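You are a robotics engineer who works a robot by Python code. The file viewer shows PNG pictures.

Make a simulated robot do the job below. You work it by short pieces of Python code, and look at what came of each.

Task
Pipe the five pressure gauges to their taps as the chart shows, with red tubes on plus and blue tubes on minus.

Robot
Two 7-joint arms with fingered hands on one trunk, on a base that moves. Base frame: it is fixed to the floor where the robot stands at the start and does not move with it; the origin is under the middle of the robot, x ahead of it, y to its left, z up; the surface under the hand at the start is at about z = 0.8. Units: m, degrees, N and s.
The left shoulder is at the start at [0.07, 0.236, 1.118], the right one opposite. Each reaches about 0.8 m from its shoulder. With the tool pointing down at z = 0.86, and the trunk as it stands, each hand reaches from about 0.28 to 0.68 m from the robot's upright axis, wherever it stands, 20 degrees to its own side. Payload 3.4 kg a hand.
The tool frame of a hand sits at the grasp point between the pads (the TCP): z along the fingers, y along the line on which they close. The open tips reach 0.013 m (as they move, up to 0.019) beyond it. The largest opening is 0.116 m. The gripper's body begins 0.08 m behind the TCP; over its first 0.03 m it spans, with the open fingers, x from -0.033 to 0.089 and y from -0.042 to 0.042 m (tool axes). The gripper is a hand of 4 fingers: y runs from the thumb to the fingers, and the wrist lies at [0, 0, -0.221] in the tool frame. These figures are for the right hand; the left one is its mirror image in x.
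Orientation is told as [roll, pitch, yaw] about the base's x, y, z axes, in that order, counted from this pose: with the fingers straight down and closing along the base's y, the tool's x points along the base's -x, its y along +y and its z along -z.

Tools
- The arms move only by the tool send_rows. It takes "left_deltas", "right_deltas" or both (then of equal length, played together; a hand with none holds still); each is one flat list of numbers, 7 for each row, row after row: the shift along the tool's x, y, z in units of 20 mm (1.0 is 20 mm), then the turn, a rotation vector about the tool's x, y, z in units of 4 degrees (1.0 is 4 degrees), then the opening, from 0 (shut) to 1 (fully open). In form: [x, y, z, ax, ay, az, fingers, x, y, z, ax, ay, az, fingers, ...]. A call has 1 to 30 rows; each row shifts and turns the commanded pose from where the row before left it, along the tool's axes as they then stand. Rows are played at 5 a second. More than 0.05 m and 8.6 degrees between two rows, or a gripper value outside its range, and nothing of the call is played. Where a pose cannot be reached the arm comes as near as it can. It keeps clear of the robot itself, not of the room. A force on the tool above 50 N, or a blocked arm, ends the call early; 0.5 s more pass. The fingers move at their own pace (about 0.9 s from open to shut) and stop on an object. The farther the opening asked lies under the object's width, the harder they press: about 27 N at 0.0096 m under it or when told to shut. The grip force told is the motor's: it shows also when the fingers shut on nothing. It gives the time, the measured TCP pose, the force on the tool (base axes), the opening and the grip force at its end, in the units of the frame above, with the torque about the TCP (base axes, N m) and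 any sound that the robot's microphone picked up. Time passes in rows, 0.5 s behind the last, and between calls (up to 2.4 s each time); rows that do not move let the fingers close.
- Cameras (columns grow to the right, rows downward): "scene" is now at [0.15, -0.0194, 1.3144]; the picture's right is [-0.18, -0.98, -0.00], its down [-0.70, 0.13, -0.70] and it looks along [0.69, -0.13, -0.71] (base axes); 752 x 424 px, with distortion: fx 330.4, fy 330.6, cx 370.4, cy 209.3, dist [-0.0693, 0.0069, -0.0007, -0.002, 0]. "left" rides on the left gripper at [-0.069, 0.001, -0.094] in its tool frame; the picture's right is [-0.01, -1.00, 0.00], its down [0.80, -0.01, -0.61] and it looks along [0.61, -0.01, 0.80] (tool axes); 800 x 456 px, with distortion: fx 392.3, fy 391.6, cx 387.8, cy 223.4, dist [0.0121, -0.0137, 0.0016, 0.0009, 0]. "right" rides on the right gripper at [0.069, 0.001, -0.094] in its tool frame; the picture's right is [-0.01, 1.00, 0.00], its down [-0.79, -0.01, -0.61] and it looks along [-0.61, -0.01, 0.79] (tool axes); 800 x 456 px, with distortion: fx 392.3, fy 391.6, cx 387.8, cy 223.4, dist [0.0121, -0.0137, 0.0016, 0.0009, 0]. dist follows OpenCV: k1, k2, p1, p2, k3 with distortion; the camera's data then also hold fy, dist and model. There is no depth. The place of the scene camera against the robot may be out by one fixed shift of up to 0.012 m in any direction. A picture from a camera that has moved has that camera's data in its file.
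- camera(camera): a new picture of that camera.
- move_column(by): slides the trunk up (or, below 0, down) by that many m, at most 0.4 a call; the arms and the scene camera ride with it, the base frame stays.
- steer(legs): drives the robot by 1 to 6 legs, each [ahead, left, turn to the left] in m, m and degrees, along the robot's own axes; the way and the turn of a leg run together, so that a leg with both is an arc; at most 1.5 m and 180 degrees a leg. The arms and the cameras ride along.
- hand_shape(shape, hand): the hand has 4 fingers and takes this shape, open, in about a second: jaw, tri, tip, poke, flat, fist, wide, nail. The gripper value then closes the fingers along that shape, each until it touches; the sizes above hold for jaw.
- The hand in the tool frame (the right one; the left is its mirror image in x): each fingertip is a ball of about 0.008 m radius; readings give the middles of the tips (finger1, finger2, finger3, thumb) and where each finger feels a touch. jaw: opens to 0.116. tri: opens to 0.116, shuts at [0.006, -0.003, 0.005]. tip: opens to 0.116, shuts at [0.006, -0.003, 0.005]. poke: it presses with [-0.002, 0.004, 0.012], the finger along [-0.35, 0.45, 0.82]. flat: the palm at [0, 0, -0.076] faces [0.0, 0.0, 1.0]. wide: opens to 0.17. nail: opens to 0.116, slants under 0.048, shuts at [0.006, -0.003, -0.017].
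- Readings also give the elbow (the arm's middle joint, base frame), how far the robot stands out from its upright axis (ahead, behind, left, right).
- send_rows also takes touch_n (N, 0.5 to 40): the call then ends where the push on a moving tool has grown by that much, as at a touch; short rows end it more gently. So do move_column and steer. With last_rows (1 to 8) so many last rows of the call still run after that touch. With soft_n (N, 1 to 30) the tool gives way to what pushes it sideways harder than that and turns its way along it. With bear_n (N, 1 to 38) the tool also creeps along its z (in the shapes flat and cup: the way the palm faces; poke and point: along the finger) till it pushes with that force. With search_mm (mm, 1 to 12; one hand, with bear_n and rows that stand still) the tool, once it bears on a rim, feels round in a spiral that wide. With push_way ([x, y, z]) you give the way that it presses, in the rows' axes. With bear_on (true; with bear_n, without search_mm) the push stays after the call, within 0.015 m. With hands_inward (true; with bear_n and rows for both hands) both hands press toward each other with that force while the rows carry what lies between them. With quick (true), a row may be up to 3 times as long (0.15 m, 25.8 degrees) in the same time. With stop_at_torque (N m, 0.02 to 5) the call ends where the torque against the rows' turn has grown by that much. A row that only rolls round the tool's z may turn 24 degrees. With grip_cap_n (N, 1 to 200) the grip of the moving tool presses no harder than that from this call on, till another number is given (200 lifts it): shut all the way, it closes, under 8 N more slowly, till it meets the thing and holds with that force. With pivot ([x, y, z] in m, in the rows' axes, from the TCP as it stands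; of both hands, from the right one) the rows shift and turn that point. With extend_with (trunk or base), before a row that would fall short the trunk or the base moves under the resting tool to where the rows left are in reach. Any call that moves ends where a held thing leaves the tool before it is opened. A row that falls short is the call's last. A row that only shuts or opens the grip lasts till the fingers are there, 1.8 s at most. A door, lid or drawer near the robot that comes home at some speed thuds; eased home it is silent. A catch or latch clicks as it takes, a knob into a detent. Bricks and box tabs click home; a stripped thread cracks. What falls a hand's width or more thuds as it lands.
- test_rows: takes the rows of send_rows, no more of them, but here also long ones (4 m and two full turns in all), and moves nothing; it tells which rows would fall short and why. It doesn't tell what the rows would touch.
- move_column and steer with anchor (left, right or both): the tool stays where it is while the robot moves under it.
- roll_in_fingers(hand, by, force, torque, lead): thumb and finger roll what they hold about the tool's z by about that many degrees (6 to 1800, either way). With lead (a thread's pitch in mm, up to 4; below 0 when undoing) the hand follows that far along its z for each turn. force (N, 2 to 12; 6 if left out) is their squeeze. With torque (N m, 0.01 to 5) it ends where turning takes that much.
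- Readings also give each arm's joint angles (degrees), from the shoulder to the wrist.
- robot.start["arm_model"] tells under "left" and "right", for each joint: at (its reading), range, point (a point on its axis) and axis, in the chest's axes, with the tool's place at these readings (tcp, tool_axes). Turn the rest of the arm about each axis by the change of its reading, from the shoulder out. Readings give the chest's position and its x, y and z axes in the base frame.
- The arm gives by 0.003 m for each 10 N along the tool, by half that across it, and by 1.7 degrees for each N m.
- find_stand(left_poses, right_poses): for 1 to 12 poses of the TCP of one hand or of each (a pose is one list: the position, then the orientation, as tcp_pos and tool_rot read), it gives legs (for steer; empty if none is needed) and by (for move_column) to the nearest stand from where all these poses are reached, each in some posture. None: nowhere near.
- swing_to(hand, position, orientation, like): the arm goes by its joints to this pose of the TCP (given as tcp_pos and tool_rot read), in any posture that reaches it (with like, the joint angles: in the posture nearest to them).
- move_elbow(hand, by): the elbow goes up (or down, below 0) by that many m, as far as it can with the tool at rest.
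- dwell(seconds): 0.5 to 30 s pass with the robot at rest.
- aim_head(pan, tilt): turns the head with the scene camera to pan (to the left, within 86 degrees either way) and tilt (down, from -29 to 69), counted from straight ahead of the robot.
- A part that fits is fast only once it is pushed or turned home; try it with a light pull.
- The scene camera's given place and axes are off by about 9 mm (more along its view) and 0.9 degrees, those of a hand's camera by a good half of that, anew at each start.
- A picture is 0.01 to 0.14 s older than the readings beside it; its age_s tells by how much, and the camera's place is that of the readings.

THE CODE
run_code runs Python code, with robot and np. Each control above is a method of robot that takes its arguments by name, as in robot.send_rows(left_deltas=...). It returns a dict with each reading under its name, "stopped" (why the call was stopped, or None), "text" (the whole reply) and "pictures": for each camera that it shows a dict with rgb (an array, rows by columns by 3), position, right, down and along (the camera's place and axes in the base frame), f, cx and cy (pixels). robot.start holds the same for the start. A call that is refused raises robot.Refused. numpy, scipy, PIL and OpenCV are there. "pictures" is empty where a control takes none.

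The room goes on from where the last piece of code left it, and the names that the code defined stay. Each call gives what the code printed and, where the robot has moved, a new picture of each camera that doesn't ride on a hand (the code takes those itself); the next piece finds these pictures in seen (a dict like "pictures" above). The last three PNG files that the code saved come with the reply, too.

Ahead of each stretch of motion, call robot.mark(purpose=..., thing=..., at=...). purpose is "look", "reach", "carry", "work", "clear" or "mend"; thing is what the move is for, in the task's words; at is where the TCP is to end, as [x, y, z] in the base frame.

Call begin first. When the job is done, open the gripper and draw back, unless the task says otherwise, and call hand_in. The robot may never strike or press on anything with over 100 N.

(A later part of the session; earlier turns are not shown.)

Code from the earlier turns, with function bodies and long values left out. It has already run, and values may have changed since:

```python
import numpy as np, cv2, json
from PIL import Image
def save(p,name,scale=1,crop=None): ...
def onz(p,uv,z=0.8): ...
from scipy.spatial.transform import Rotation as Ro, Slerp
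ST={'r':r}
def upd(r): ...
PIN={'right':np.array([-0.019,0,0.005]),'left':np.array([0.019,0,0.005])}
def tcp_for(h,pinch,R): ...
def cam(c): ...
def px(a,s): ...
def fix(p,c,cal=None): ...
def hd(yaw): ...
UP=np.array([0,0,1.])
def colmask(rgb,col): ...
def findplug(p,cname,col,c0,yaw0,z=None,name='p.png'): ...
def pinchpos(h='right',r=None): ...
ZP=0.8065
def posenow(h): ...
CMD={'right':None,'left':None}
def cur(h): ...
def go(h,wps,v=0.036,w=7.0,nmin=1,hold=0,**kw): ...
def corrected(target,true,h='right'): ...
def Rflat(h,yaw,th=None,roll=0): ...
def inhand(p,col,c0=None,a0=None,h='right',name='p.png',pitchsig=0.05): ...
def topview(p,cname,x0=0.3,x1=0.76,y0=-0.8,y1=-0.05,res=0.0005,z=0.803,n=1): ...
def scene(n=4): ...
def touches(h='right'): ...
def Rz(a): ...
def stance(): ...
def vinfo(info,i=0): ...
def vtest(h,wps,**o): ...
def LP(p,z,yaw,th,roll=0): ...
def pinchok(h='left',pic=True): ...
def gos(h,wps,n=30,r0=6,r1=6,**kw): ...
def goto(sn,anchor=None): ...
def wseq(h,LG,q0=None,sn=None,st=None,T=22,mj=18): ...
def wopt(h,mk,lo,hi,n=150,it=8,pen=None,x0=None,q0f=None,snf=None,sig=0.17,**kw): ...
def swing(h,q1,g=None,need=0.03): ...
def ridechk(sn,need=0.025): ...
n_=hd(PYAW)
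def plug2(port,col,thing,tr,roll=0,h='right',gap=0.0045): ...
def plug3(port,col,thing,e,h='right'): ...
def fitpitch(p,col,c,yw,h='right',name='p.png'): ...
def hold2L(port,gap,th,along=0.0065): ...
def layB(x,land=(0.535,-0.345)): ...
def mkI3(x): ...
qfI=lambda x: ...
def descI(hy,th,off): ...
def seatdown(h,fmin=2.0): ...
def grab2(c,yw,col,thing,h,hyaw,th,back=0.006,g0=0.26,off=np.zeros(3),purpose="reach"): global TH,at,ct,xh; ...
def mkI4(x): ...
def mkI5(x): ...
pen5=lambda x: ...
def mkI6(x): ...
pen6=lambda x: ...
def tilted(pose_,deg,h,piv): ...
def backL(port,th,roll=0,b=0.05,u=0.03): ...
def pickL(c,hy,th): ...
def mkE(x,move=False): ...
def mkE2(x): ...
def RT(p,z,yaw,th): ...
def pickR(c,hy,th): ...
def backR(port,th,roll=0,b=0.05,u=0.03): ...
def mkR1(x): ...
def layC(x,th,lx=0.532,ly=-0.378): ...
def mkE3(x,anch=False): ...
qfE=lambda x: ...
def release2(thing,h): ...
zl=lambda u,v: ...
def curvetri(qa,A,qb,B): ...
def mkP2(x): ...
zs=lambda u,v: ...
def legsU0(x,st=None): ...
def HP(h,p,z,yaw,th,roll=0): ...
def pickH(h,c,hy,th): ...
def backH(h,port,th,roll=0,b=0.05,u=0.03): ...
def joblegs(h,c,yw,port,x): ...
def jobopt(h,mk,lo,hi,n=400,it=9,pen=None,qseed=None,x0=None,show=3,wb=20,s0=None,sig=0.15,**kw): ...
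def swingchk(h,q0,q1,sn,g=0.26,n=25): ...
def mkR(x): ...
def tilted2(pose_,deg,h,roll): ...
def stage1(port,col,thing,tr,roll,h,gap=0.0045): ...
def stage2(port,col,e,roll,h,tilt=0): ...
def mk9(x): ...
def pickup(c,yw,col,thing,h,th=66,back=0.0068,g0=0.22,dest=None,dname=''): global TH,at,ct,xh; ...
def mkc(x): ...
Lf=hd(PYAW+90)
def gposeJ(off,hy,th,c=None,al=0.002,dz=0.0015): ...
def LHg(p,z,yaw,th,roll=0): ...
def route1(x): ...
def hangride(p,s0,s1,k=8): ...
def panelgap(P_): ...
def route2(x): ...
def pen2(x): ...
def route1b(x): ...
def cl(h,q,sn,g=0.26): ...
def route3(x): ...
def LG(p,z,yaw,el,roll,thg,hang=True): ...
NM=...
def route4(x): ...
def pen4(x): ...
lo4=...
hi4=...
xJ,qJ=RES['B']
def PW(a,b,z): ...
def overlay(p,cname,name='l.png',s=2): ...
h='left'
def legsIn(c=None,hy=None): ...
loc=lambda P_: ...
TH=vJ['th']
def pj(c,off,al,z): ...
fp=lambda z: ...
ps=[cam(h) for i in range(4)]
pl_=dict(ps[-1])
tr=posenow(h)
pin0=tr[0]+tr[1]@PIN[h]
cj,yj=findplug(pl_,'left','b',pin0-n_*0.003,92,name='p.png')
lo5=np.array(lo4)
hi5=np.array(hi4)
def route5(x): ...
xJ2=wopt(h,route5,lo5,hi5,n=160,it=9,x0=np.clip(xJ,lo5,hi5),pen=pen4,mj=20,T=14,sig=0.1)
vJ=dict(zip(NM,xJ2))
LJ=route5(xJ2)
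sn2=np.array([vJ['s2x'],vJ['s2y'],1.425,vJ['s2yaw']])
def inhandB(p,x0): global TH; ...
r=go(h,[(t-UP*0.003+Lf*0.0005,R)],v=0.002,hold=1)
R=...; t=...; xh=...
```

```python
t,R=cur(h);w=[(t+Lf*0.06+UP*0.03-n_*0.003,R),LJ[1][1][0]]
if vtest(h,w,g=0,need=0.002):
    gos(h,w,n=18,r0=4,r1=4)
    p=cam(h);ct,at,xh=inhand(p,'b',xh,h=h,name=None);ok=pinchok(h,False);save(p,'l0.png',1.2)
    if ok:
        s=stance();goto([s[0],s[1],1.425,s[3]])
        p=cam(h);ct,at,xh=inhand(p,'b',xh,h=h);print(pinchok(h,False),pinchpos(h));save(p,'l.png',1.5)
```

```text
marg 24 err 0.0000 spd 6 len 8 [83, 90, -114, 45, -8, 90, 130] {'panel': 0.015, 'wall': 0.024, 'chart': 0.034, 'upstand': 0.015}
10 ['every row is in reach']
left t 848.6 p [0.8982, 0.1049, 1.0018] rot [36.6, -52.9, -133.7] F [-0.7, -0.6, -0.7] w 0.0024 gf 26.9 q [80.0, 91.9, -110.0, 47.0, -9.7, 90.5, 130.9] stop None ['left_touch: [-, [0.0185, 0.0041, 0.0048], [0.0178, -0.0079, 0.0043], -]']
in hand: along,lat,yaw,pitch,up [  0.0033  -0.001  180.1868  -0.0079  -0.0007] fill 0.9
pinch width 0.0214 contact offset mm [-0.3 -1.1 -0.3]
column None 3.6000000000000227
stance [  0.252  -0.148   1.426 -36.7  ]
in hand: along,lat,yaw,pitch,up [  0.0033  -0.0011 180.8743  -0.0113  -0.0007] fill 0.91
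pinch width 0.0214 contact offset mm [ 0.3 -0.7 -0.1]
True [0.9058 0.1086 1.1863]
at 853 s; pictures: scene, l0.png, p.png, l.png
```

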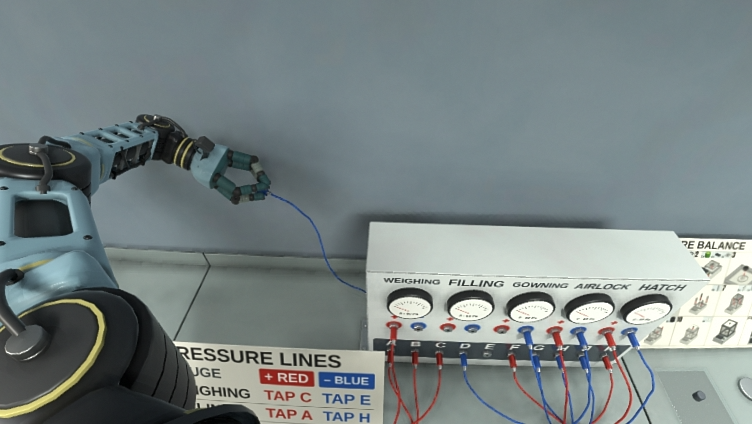

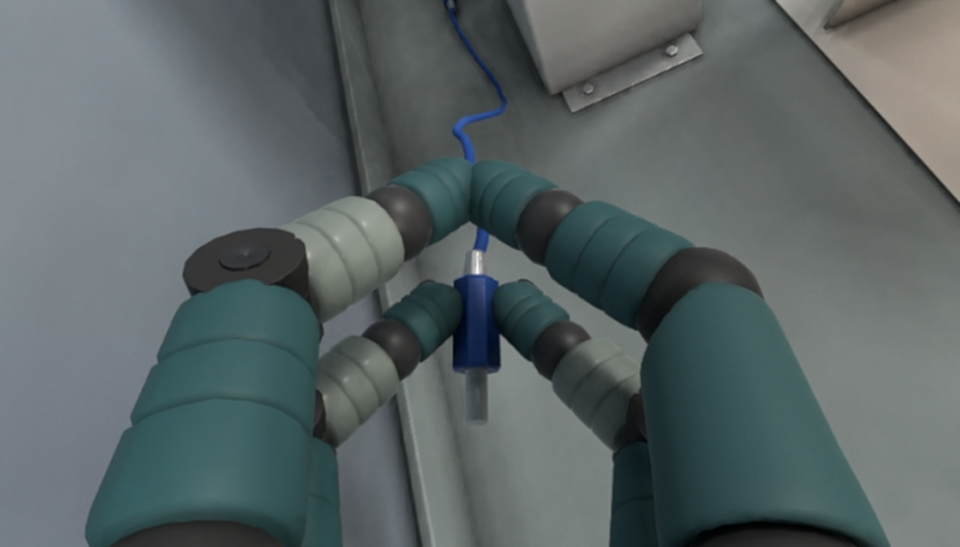

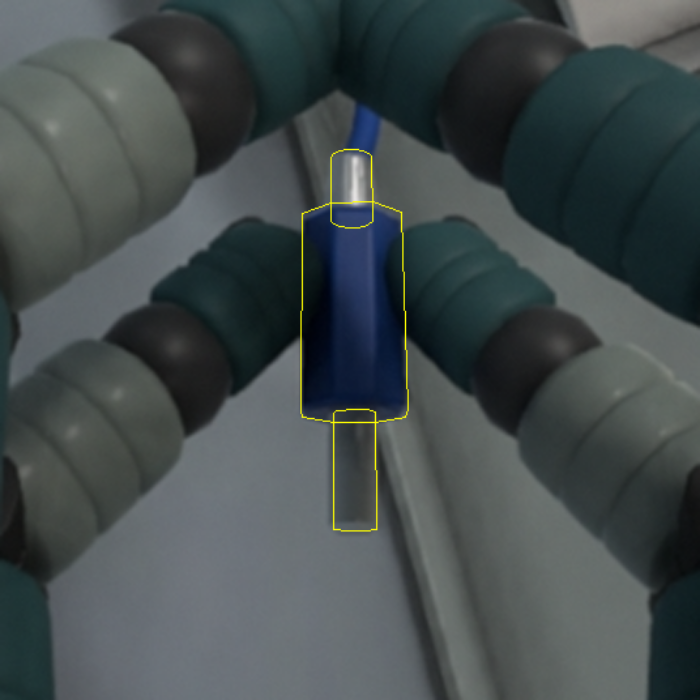

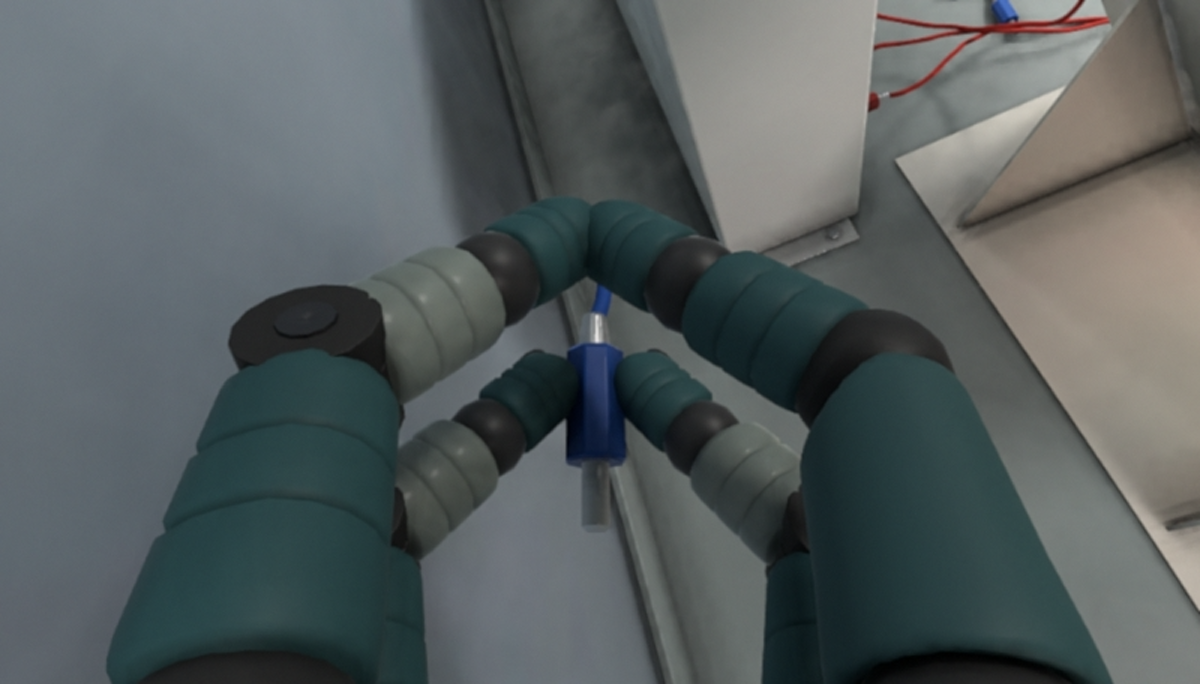

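```python
w=LJ[3][1]
if vtest(h,w,g=0,need=0.015):
    gos(h,w,n=28,r0=5,r1=9)
    p=cam(h);ct,at,xh=inhand(p,'b',xh,h=h);print(pinchok(h,False),pinchpos(h))
    Ss=[cam('scene') for i in range(3)];S=Ss[-1];save(S,'s.png',2);save(p,'l.png',1.2)
```

```text
marg 22 err 0.0000 spd 7 len 10 [104, 120, -66, 83, -13, 90, 142] {}
12 ['every row is in reach']
left t 858.9 p [0.7685, 0.1107, 1.5708] rot [89.1, -17.6, -174.0] F [-0.8, 0.2, 0.5] w 0.0024 gf 26.6 q [100.5, 122.2, -64.6, 83.1, -11.3, 91.7, 140.6] stop None ['left_touch: [-, [0.0186, 0.0049, 0.0047], [0.0195, -0.0077, 0.0051], -]']
in hand: along,lat,yaw,pitch,up [  0.0033  -0.001  180.5897  -0.0135  -0.0007] fill 0.93
pinch width 0.0214 contact offset mm [ 0.6 -0.6  0. ]
True [0.787  0.1076 1.565 ]
at 863 s; pictures: scene, p.png, s.png, l.png
```

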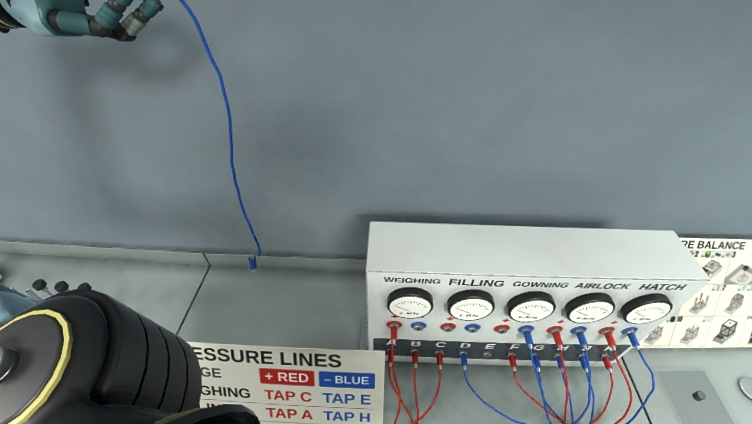

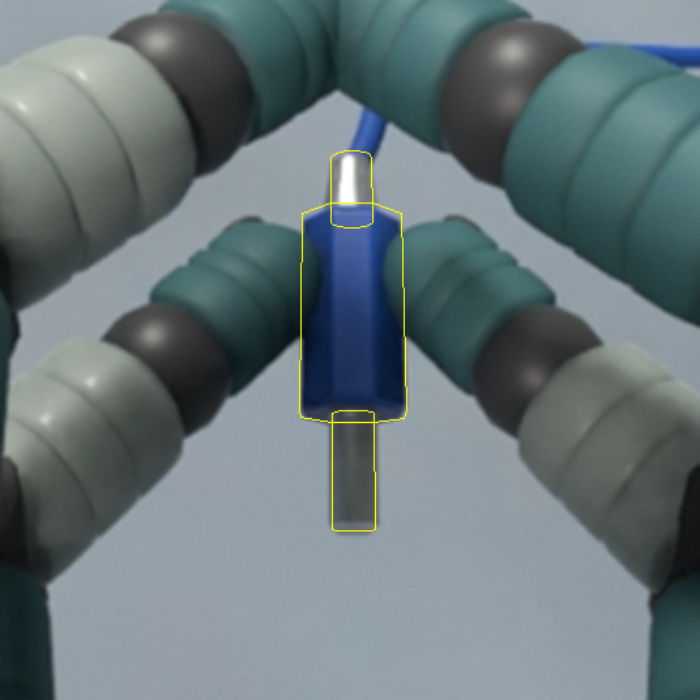

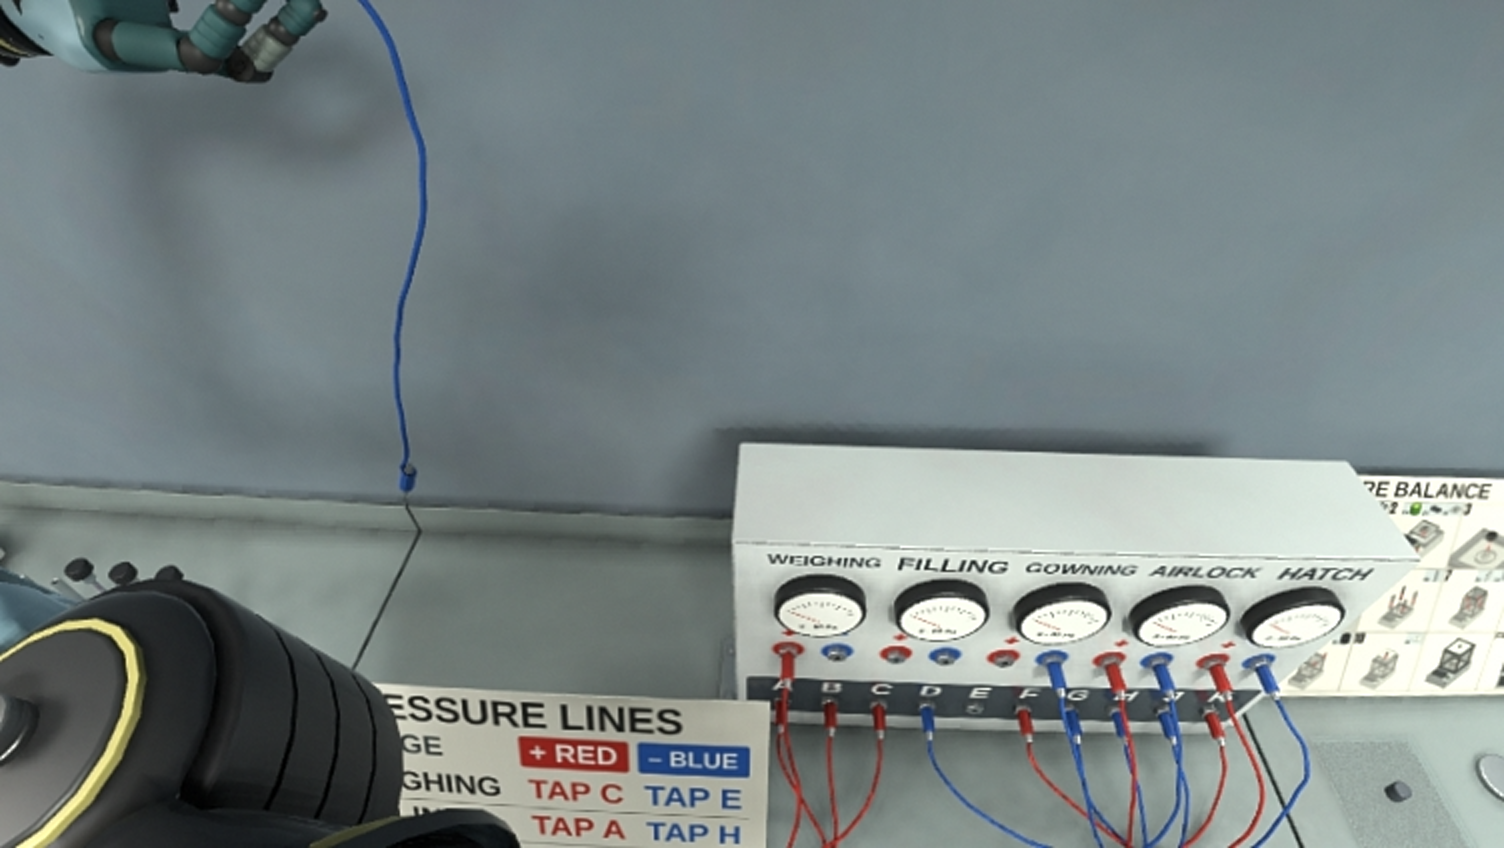

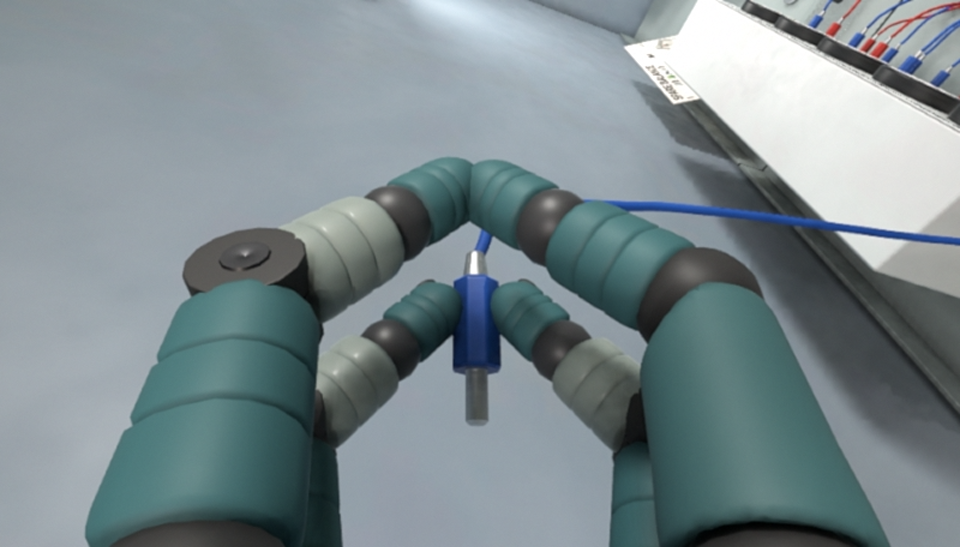

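```python
def lowplug(p,box=(150,200,330,330)):
    M=colmask(p['rgb'],'b')>0.5;x0,y0,x1,y1=box;m=np.zeros_like(M);m[y0:y1,x0:x1]=M[y0:y1,x0:x1];vs,us=np.nonzero(m)
    if len(vs)==0: return None
    k=vs>vs.max()-8;return np.array([us[k].mean(),vs[k].mean()])
U=[]
for i in range(10):
    p=cam('scene');U.append(lowplug(p))
U=np.array(U);print(U.round(1).T)
q=fix(p,'scene');um=(U.max(0)+U.min(0))/2
for z in (1.08,1.1,1.12,1.14,1.16): print(z,onz(q,um,z).round(3))
print(pinchok(h,False))
```

```text
[[327.9 321.  202.4 237.2 326.2 313.9 195.2 247.1 329.  279.8]
 [253.7 239.3 244.1 265.9 204.8 239.1 245.2 268.2 200.  241.1]]
1.08 [0.872 0.13  1.08 ]
1.1 [0.855 0.119 1.1  ]
1.12 [0.838 0.108 1.12 ]
1.14 [0.82  0.097 1.14 ]
1.16 [0.803 0.086 1.16 ]
pinch width 0.0214 contact offset mm [ 0.6 -0.6  0. ]
True
at 869 s; pictures: none, as the robot has not moved
```

```python
def lowplug(p,box=(120,150,366,330)):
    a=p['rgb'].astype(float);M=(a[...,2]-a[...,0]>55)&(a[...,2]-a[...,1]>35);x0,y0,x1,y1=box;m=np.zeros_like(M);m[y0:y1,x0:x1]=M[y0:y1,x0:x1];vs,us=np.nonzero(m)
    if len(vs)==0: return np.array([np.nan,np.nan])
    k=vs>vs.max()-8;return np.array([us[k].mean(),vs[k].mean()])
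def track(n,box=(120,150,366,330)):
    out=[]
    for i in range(n):
        r=robot.camera(camera='scene');p=r['pictures']['scene'];out.append([r.get('time_s',np.nan),p.get('age_s',np.nan),*lowplug(p,box)])
    return np.array(out),r
T1,r_=track(10);print(T1.round(2));print(r_.keys(),r_['text'][:300])
```

```text
[[   nan   0.03 204.89 245.  ]
 [   nan   0.05 234.44 271.42]
 [   nan   0.04 356.03 237.22]
 [   nan   0.02 301.82 232.93]
 [   nan   0.03 180.51 250.23]
 [   nan   0.05 278.62 271.45]
 [   nan   0.04 360.38 225.12]
 [   nan   0.04 263.28 237.21]
 [   nan   0.05 176.   261.06]
 [   nan   0.05 332.75 254.18]]
dict_keys(['stopped', 'text', 'taken', 'pictures']) taken
at 875 s; pictures: none, as the robot has not moved
```

```python
print(r_['taken'],r_['pictures']['scene'].keys())
r=upd(robot.dwell(seconds=10));print(r['time_s'],r['left_contact_force'],pinchok(h,False))
T2,r_=track(12);print(T2[:,2:].round(0).T)
p=cam(h);ct,at,xh=inhand(p,'b',xh,h=h,name=None)
```

```text
dict_keys(['position', 'right', 'down', 'along', 'f', 'cx', 'cy', 'fy', 'dist', 'model', 'age_s', 'rgb'])
pinch width 0.0214 contact offset mm [ 0.6 -0.5 -0.5]
887.3 [0.2, -0.1, -0.7] True
[[309. 189. 245. 360. 290. 173. 294. 352. 225. 179. 351. 305.]
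 [191. 244. 313. 225. 194. 267. 302. 206. 215. 292. 263. 199.]]
in hand: along,lat,yaw,pitch,up [  0.0036  -0.0011 181.1947  -0.0137  -0.0007] fill 0.9
at 892 s; pictures: scene
```

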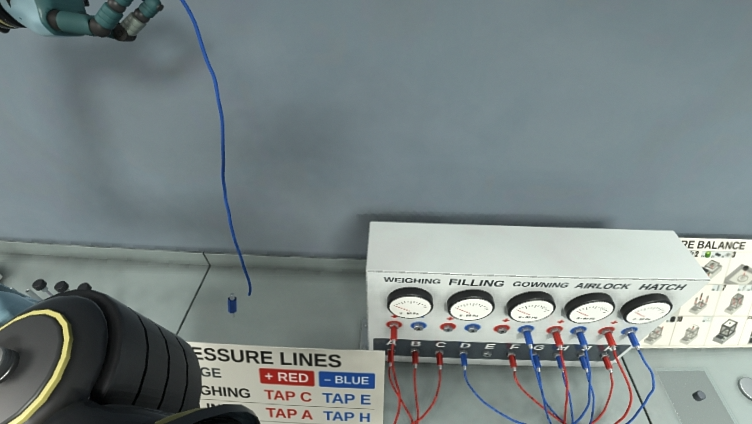

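```python
th=vJ['th'];O2=np.array([vJ['w2yaw'],vJ['w2el'],vJ['w2roll']]);O3=np.array([vJ['w3yaw'],vJ['w3el'],vJ['w3roll']])
ori=lambda z:O2+(O3-O2)*np.clip((z-1.15)/(1.565-1.15),0,1)
HJ=lambda p,z:LG(p,z,*ori(z),th)
w=[HJ((0.83,0.06),1.42),HJ((0.85,0.07),1.30),HJ((0.85,0.07),1.215)]
robot.mark(purpose="mend",thing="still the swinging blue tube on the bench",at=[float(v) for v in w[-1][0]])
if vtest(h,w,g=0,need=0.012):
    gos(h,w,n=26,r0=5,r1=8)
    p=cam(h);ct,at,xh=inhand(p,'b',xh,h=h,name=None);print(pinchok(h,False),pinchpos(h));save(p,'l.png',1.2)
    S=cam('scene');save(S,'s.png',2)
```

```text
marg 19 err 0.0000 spd 6 len 9 [87, 104, -109, 58, -14, 91, 125] {}
11 ['every row is in reach']
left t 898.3 p [0.8523, 0.1363, 1.2312] rot [49.4, -49.3, -145.6] F [-0.1, -0.2, -0.8] w 0.0024 gf 27.1 q [88.7, 105.8, -110.8, 58.6, -15.0, 91.8, 125.3] stop None ['left_touch: [-, [0.0193, 0.0046, 0.0037], [0.0186, -0.0078, 0.0058], -]']
in hand: along,lat,yaw,pitch,up [  0.0037  -0.0012 181.6034  -0.0143  -0.0007] fill 0.89
pinch width 0.0214 contact offset mm [ 0.5 -0.8 -0.1]
True [0.8626 0.1388 1.2147]
at 900 s; pictures: scene, l.png, s.png
```

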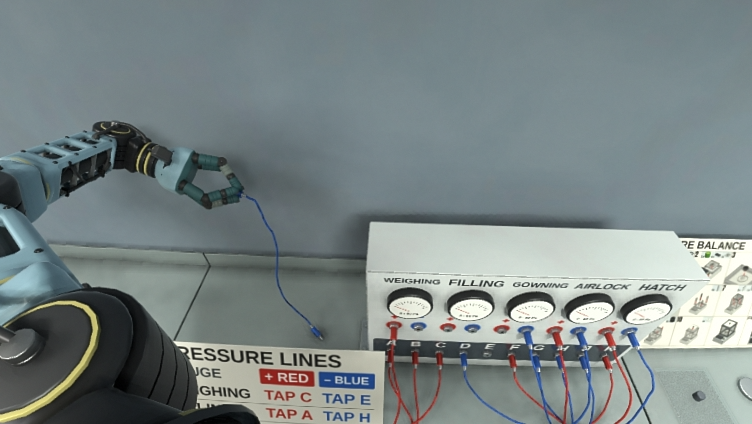

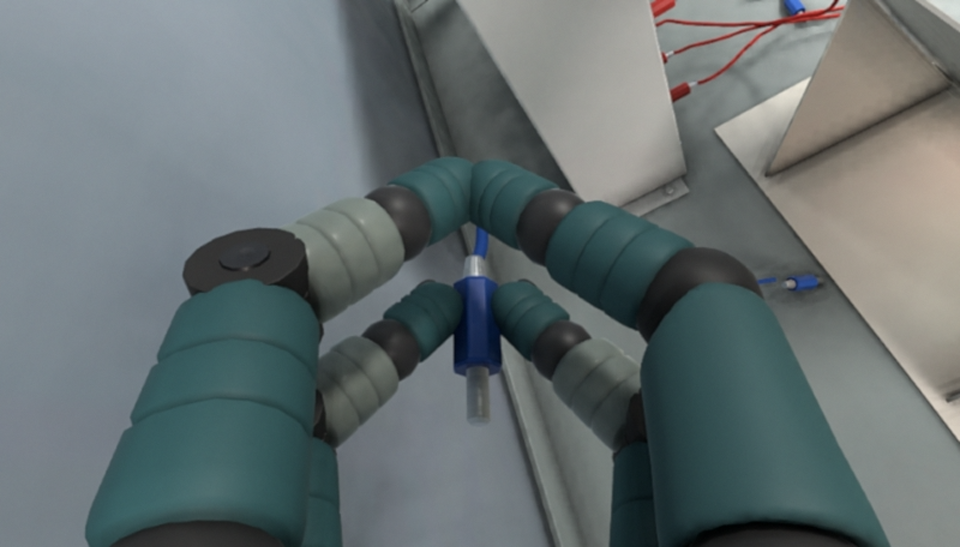

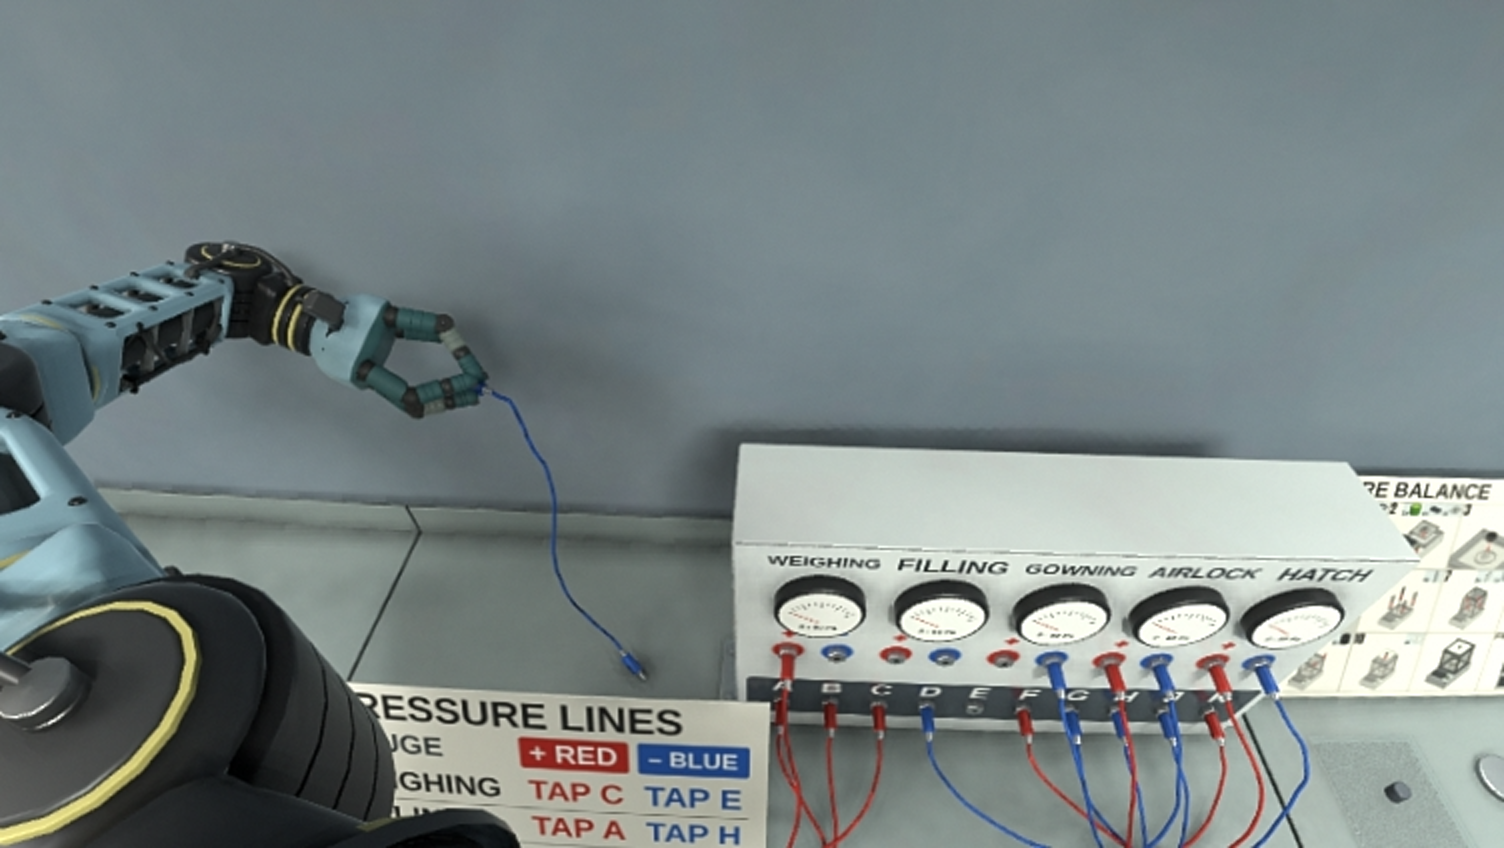

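```python
S=scene(2);p=cam(h);q=fix(S,'scene');ql=fix(p,'left')
a=onz(q,px((632,664),2),ZP);b=onz(ql,px((802,283),1.2),ZP);print(a,b)
cl1,yl1=findplug(S,'scene','b',a,-140,name='p.png')
save(S,'s.png',5,(220,170,380,360));print(ST['r']['left_joint angles'])
```

```text
[0.7881 0.0234 0.8065] [0.705  0.0451 0.8065]
plug [0.788  0.0237 0.8065] -129.4 fill 0.92
[88.7, 105.8, -110.8, 58.6, -15.0, 91.8, 125.3]
at 900 s; pictures: p.png, s.png
```

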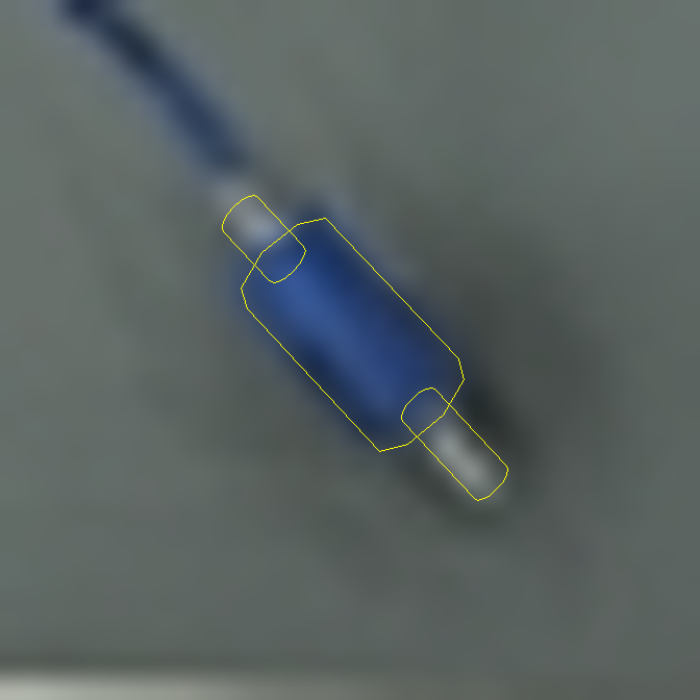

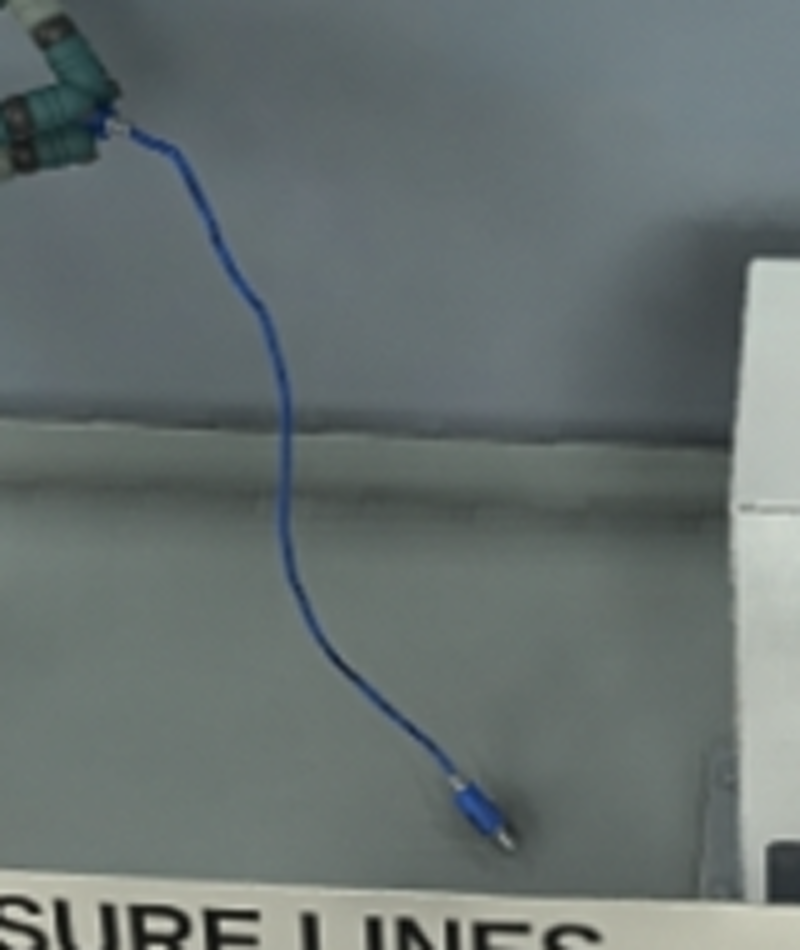

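```python
HPJ=np.array([0.778,0.008])
w=[HJ(HPJ,1.235),HJ(HPJ,1.25)]
w2=[HJ(HPJ,1.31)]
w3=[HJ(HPJ+[-0.005,0.01],1.45),HJ((0.77,0.03),1.585)]
sc,info=wseq(h,[[('rows',w,{'g':0}),('rows',w2,{'g':0}),('rows',w3,{'g':0})]]);vinfo(info)
robot.mark(purpose="carry",thing="blue tube from behind the panel to the front of the bench",at=[0.44,-0.36,0.83])
if min(i[0][0] for i in info)>8 and vtest(h,w+w2,g=0,need=0.012):
    gos(h,w,n=12,r0=4,r1=3);gos(h,w2,n=22,r0=2,r1=3)
    T3,r_=track(8,(120,150,366,345));print(T3[:,2:].round(0).T);save(r_['pictures']['scene'],'s.png',5,(220,170,380,360));print(pinchok(h,False),pinchpos(h))
```

```text
marg 21 err 0.0000 spd 30 len 3 [85, 125, -101, 94, -20, 76, 132] {}
  marg 18 err 0.0000 spd 4 len 1 [87, 128, -94, 96, -18, 79, 132] {}
  marg 16 err 0.0000 spd 5 len 7 [94, 120, -59, 82, -9, 88, 140] {}
  marg 18 err 0.0000 spd 16 len 4 [88, 128, -94, 96, -18, 79, 132] {}
6 ['every row is in reach']
left t 903.3 p [0.7812, 0.0765, 1.2646] rot [54.5, -47.0, -150.3] F [-0.2, -0.1, -0.3] w 0.0024 gf 26.5 q [86.4, 126.4, -101.4, 94.6, -20.3, 78.2, 131.9] stop None ['left_touch: [-, [0.019, 0.0055, 0.0041], [0.0188, -0.0076, 0.0052], -]']
left t 907.9 p [0.7811, 0.0756, 1.3227] rot [63.1, -42.1, -157.1] F [-0.4, -0.4, 0.7] w 0.0024 gf 27.2 q [88.4, 129.7, -94.5, 96.8, -18.6, 80.5, 132.5] stop None ['left_touch: [-, [0.0193, 0.0047, 0.004], [0.0189, -0.0076, 0.005], -]']
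[[306. 306. 306. 306. 306. 306. 306. 306.]
 [324. 324. 324. 324. 324. 324. 324. 324.]]
pinch width 0.0214 contact offset mm [ 0.6 -0.7 -0.3]
True [0.7944 0.0764 1.3083]
at 908 s; pictures: scene, s.png
```

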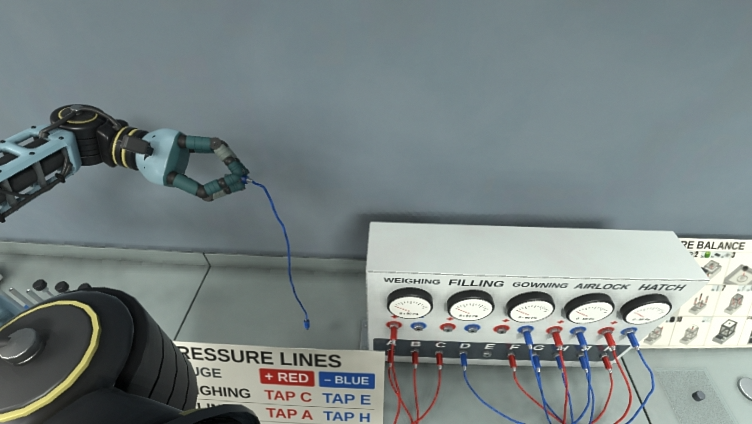

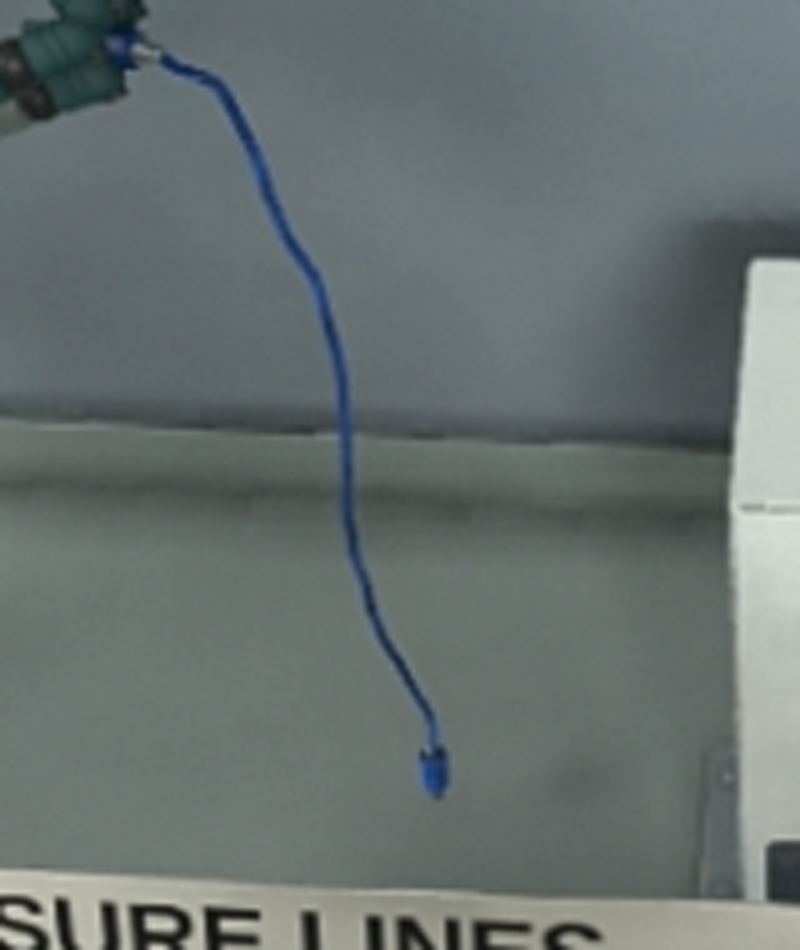

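```python
q=fix(r_['pictures']['scene'],'scene')
for z in (0.81,0.83,0.85,0.87): print(z,onz(q,np.array([306.5,324.0]),z).round(3))
gos(h,w3,n=26,r0=7,r1=7)
T4,r_=track(8);print(T4[:,2:].round(0).T);q=fix(r_['pictures']['scene'],'scene');um=np.nanmean(T4[:,2:],0)
for z in (1.1,1.12,1.14,1.16): print(z,onz(q,um,z).round(3))
p=cam(h);ct,at,xh=inhand(p,'b',xh,h=h,name=None);print(pinchok(h,False),pinchpos(h))
```

```text
0.81 [0.805 0.052 0.81 ]
0.83 [0.795 0.047 0.83 ]
0.85 [0.785 0.041 0.85 ]
0.87 [0.776 0.036 0.87 ]
left t 913.7 p [0.7749, 0.0988, 1.5888] rot [89.1, -17.6, -173.9] F [0.2, -0.5, -0.9] w 0.0024 gf 27.4 q [94.4, 120.8, -59.5, 82.4, -9.1, 89.7, 141.1] stop None ['left_touch: [-, [0.0196, 0.0048, 0.0039], [0.0197, -0.0082, 0.0052], -]']
[[278. 278. 278. 278. 278. 278. 278. 278.]
 [245. 245. 245. 245. 245. 245. 245. 245.]]
1.1 [0.827 0.074 1.1  ]
1.12 [0.811 0.065 1.12 ]
1.14 [0.794 0.056 1.14 ]
1.16 [0.778 0.046 1.16 ]
in hand: along,lat,yaw,pitch,up [  0.0038  -0.0011 181.7401  -0.0145  -0.0007] fill 0.89
pinch width 0.0214 contact offset mm [ 1.2 -0.9 -0.3]
True [0.7934 0.0958 1.583 ]
at 914 s; pictures: scene
```

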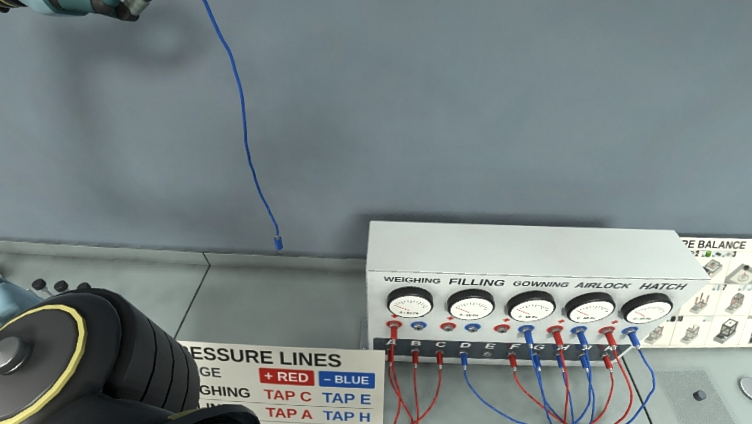

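```python
def gotoS(sn,**kw):
    s0=stance();d=np.array(sn,float)-s0;t0=ST['r']['time_s'];v=Rz(-(s0[3]+d[3]/2))@[d[0],d[1],0]/np.sinc(d[3]/360)
    r=upd(robot.steer(legs=[[float(v[0]),float(v[1]),float(d[3])]],**kw));CMD['right']=CMD['left']=None;print('steer',r['stopped'],r['time_s']-t0,stance().round(3));return r
sn2[2]=stance()[2]
if ridechk(sn2):
    gotoS(sn2,touch_n=30)
    T5,r_=track(6);print(T5[:,2:].round(0).T)
    p=cam(h);ct,at,xh=inhand(p,'b',xh,h=h,name=None);print(pinchok(h,False),pinchpos(h))
```

```text
left {}
right {}
steer None 8.399999999999977 [ -0.015  -0.387   1.423 -38.   ]
[[330. 330. 330. 330. 330. 330.]
 [325. 325. 325. 325. 325. 325.]]
in hand: along,lat,yaw,pitch,up [  0.0039  -0.0009 182.3489  -0.0145  -0.0007] fill 0.88
pinch width 0.0214 contact offset mm [ 1.2 -0.7 -0.2]
True [ 0.5316 -0.1563  1.5835]
at 925 s; pictures: scene
```

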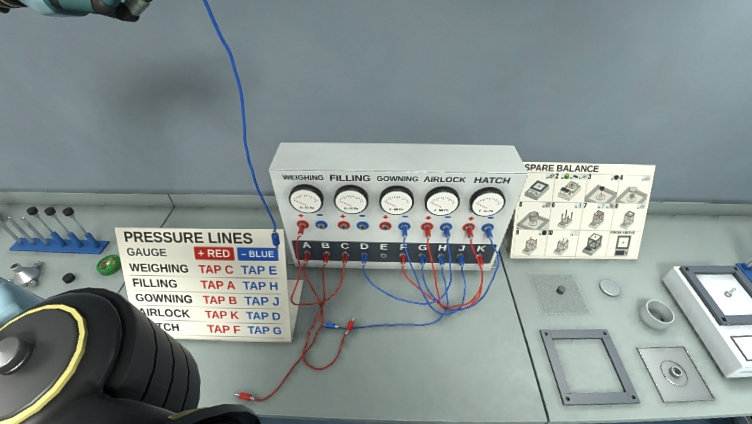

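```python
S=scene(4);Image.fromarray(topview(S,'scene',0.3,0.8,-0.85,0.0,0.0006)).save('t.png')
def LG(p,z,yaw,el,roll,thg,hang=True):
    R=Ro.from_rotvec(hd(yaw-90)*np.radians(el)).as_matrix()@Rflat('left',yaw,thg,roll);p=np.array(p,float)
    if hang: p=p-0.052*np.cos(np.radians(el))*hd(yaw)[:2]
    return tcp_for('left',np.array([p[0],p[1],z]),R),R
def route6(x):
    P1=x[:2];A=x[2:5];B=x[5:8];ye=x[8];ce=x[9:11];zc=x[11];s=stance();dz=s[2]-zc
    return [('rows',[LG(P1,max(1.33,1.285+dz),*A,th)],{'g':0}),('to',[s[0],s[1],zc,s[3]],{'g':0}),
       ('rows',[LG(P1,1.26,*A,th),LG(P1+[-0.075,-0.012],1.175,*A,th),LG((0.395,P1[1]+0.035),1.08,*(A+B)/2,th),LG((0.385,P1[1]+0.12),0.985,*B,th)],{'g':0}),
       ('rows',[LP(ce+0.03*hd(ye)[:2]-[0.008,0],0.875,ye,th),LP(ce,ZP+0.0015,ye,th)],{'g':0}),('rows',[LP(ce-0.03*hd(ye)[:2],0.92,ye,th)],{'g':0.3})]
x6=wopt(h,route6,[0.51,-0.66,-130,-25,-20,-130,-20,-20,-125,0.41,-0.385,1.2],[0.53,-0.62,-80,8,60,-85,8,30,-95,0.45,-0.35,1.423],n=140,it=8,mj=22,T=14,pen=lambda x:0.02*abs(x[4])+0.02*abs(x[7])+(3 if x[11]<1.415 else 0))
```

```text
score -7.1 x [0.527, -0.658, -128.476, 7.615, 46.31, -114.759, 6.194, 13.167, -103.013, 0.446, -0.382, 1.365]
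  marg 24 err 0.0000 spd 7 len 14 [80, 63, -80, 88, -24, 45, 147] {}
  marg 24 err 0.0000 spd 0 len 1 [80, 63, -80, 88, -24, 45, 147] {}
  marg 28 err 0.0000 spd 6 len 10 [40, 75, -87, 105, -5, 28, 127] {}
  marg 39 err 0.0000 spd 14 len 5 [25, 57, -89, 61, 6, 47, 120] {'chart': 0.029}
  marg 43 err 0.0000 spd 11 len 3 [31, 81, -89, 90, 2, 42, 128] {'chart': 0.032}
at 926 s; pictures: t.png
```

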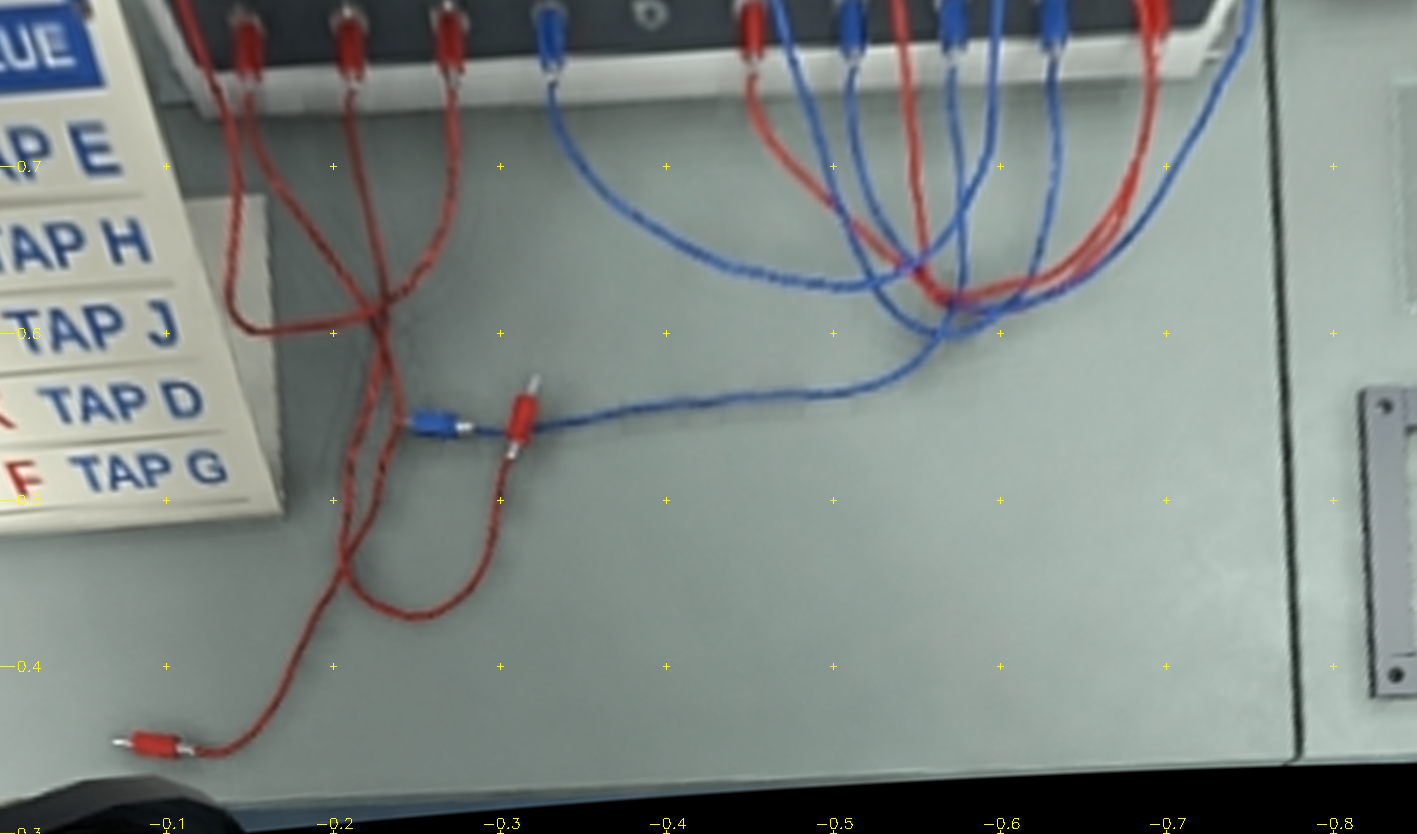

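```python
L6=route6(x6)
if vtest(h,L6[0][1],g=0,need=0.02):
    gos(h,L6[0][1],n=30,r0=7,r1=7)
    goto(L6[1][1])
    p=cam(h);ct,at,xh=inhand(p,'b',xh,h=h,name=None);print(pinchok(h,False),pinchpos(h));save(p,'l.png',1.2)
    S=cam('scene');save(S,'s.png',2)
```

```text
marg 24 err 0.0000 spd 7 len 14 [80, 63, -80, 88, -24, 45, 147] {}
16 ['every row is in reach']
left t 933.3 p [0.5439, -0.6107, 1.355] rot [72.2, -40.8, 175.5] F [-0.4, 0.3, 0.1] w 0.0024 gf 27.1 q [79.7, 64.7, -79.8, 90.2, -24.3, 45.2, 147.0] stop None ['left_touch: [-, [0.019, 0.0047, 0.0036], [0.0195, -0.0087, 0.0046], -]']
column None 1.6000000000000227
stance [ -0.015  -0.388   1.364 -37.9  ]
in hand: along,lat,yaw,pitch,up [  0.0038  -0.0013 180.6159  -0.0153  -0.0008] fill 0.82
pinch width 0.0214 contact offset mm [ 0.7 -0.6 -0. ]
True [ 0.5557 -0.6178  1.2832]
at 938 s; pictures: scene, l.png, s.png
```

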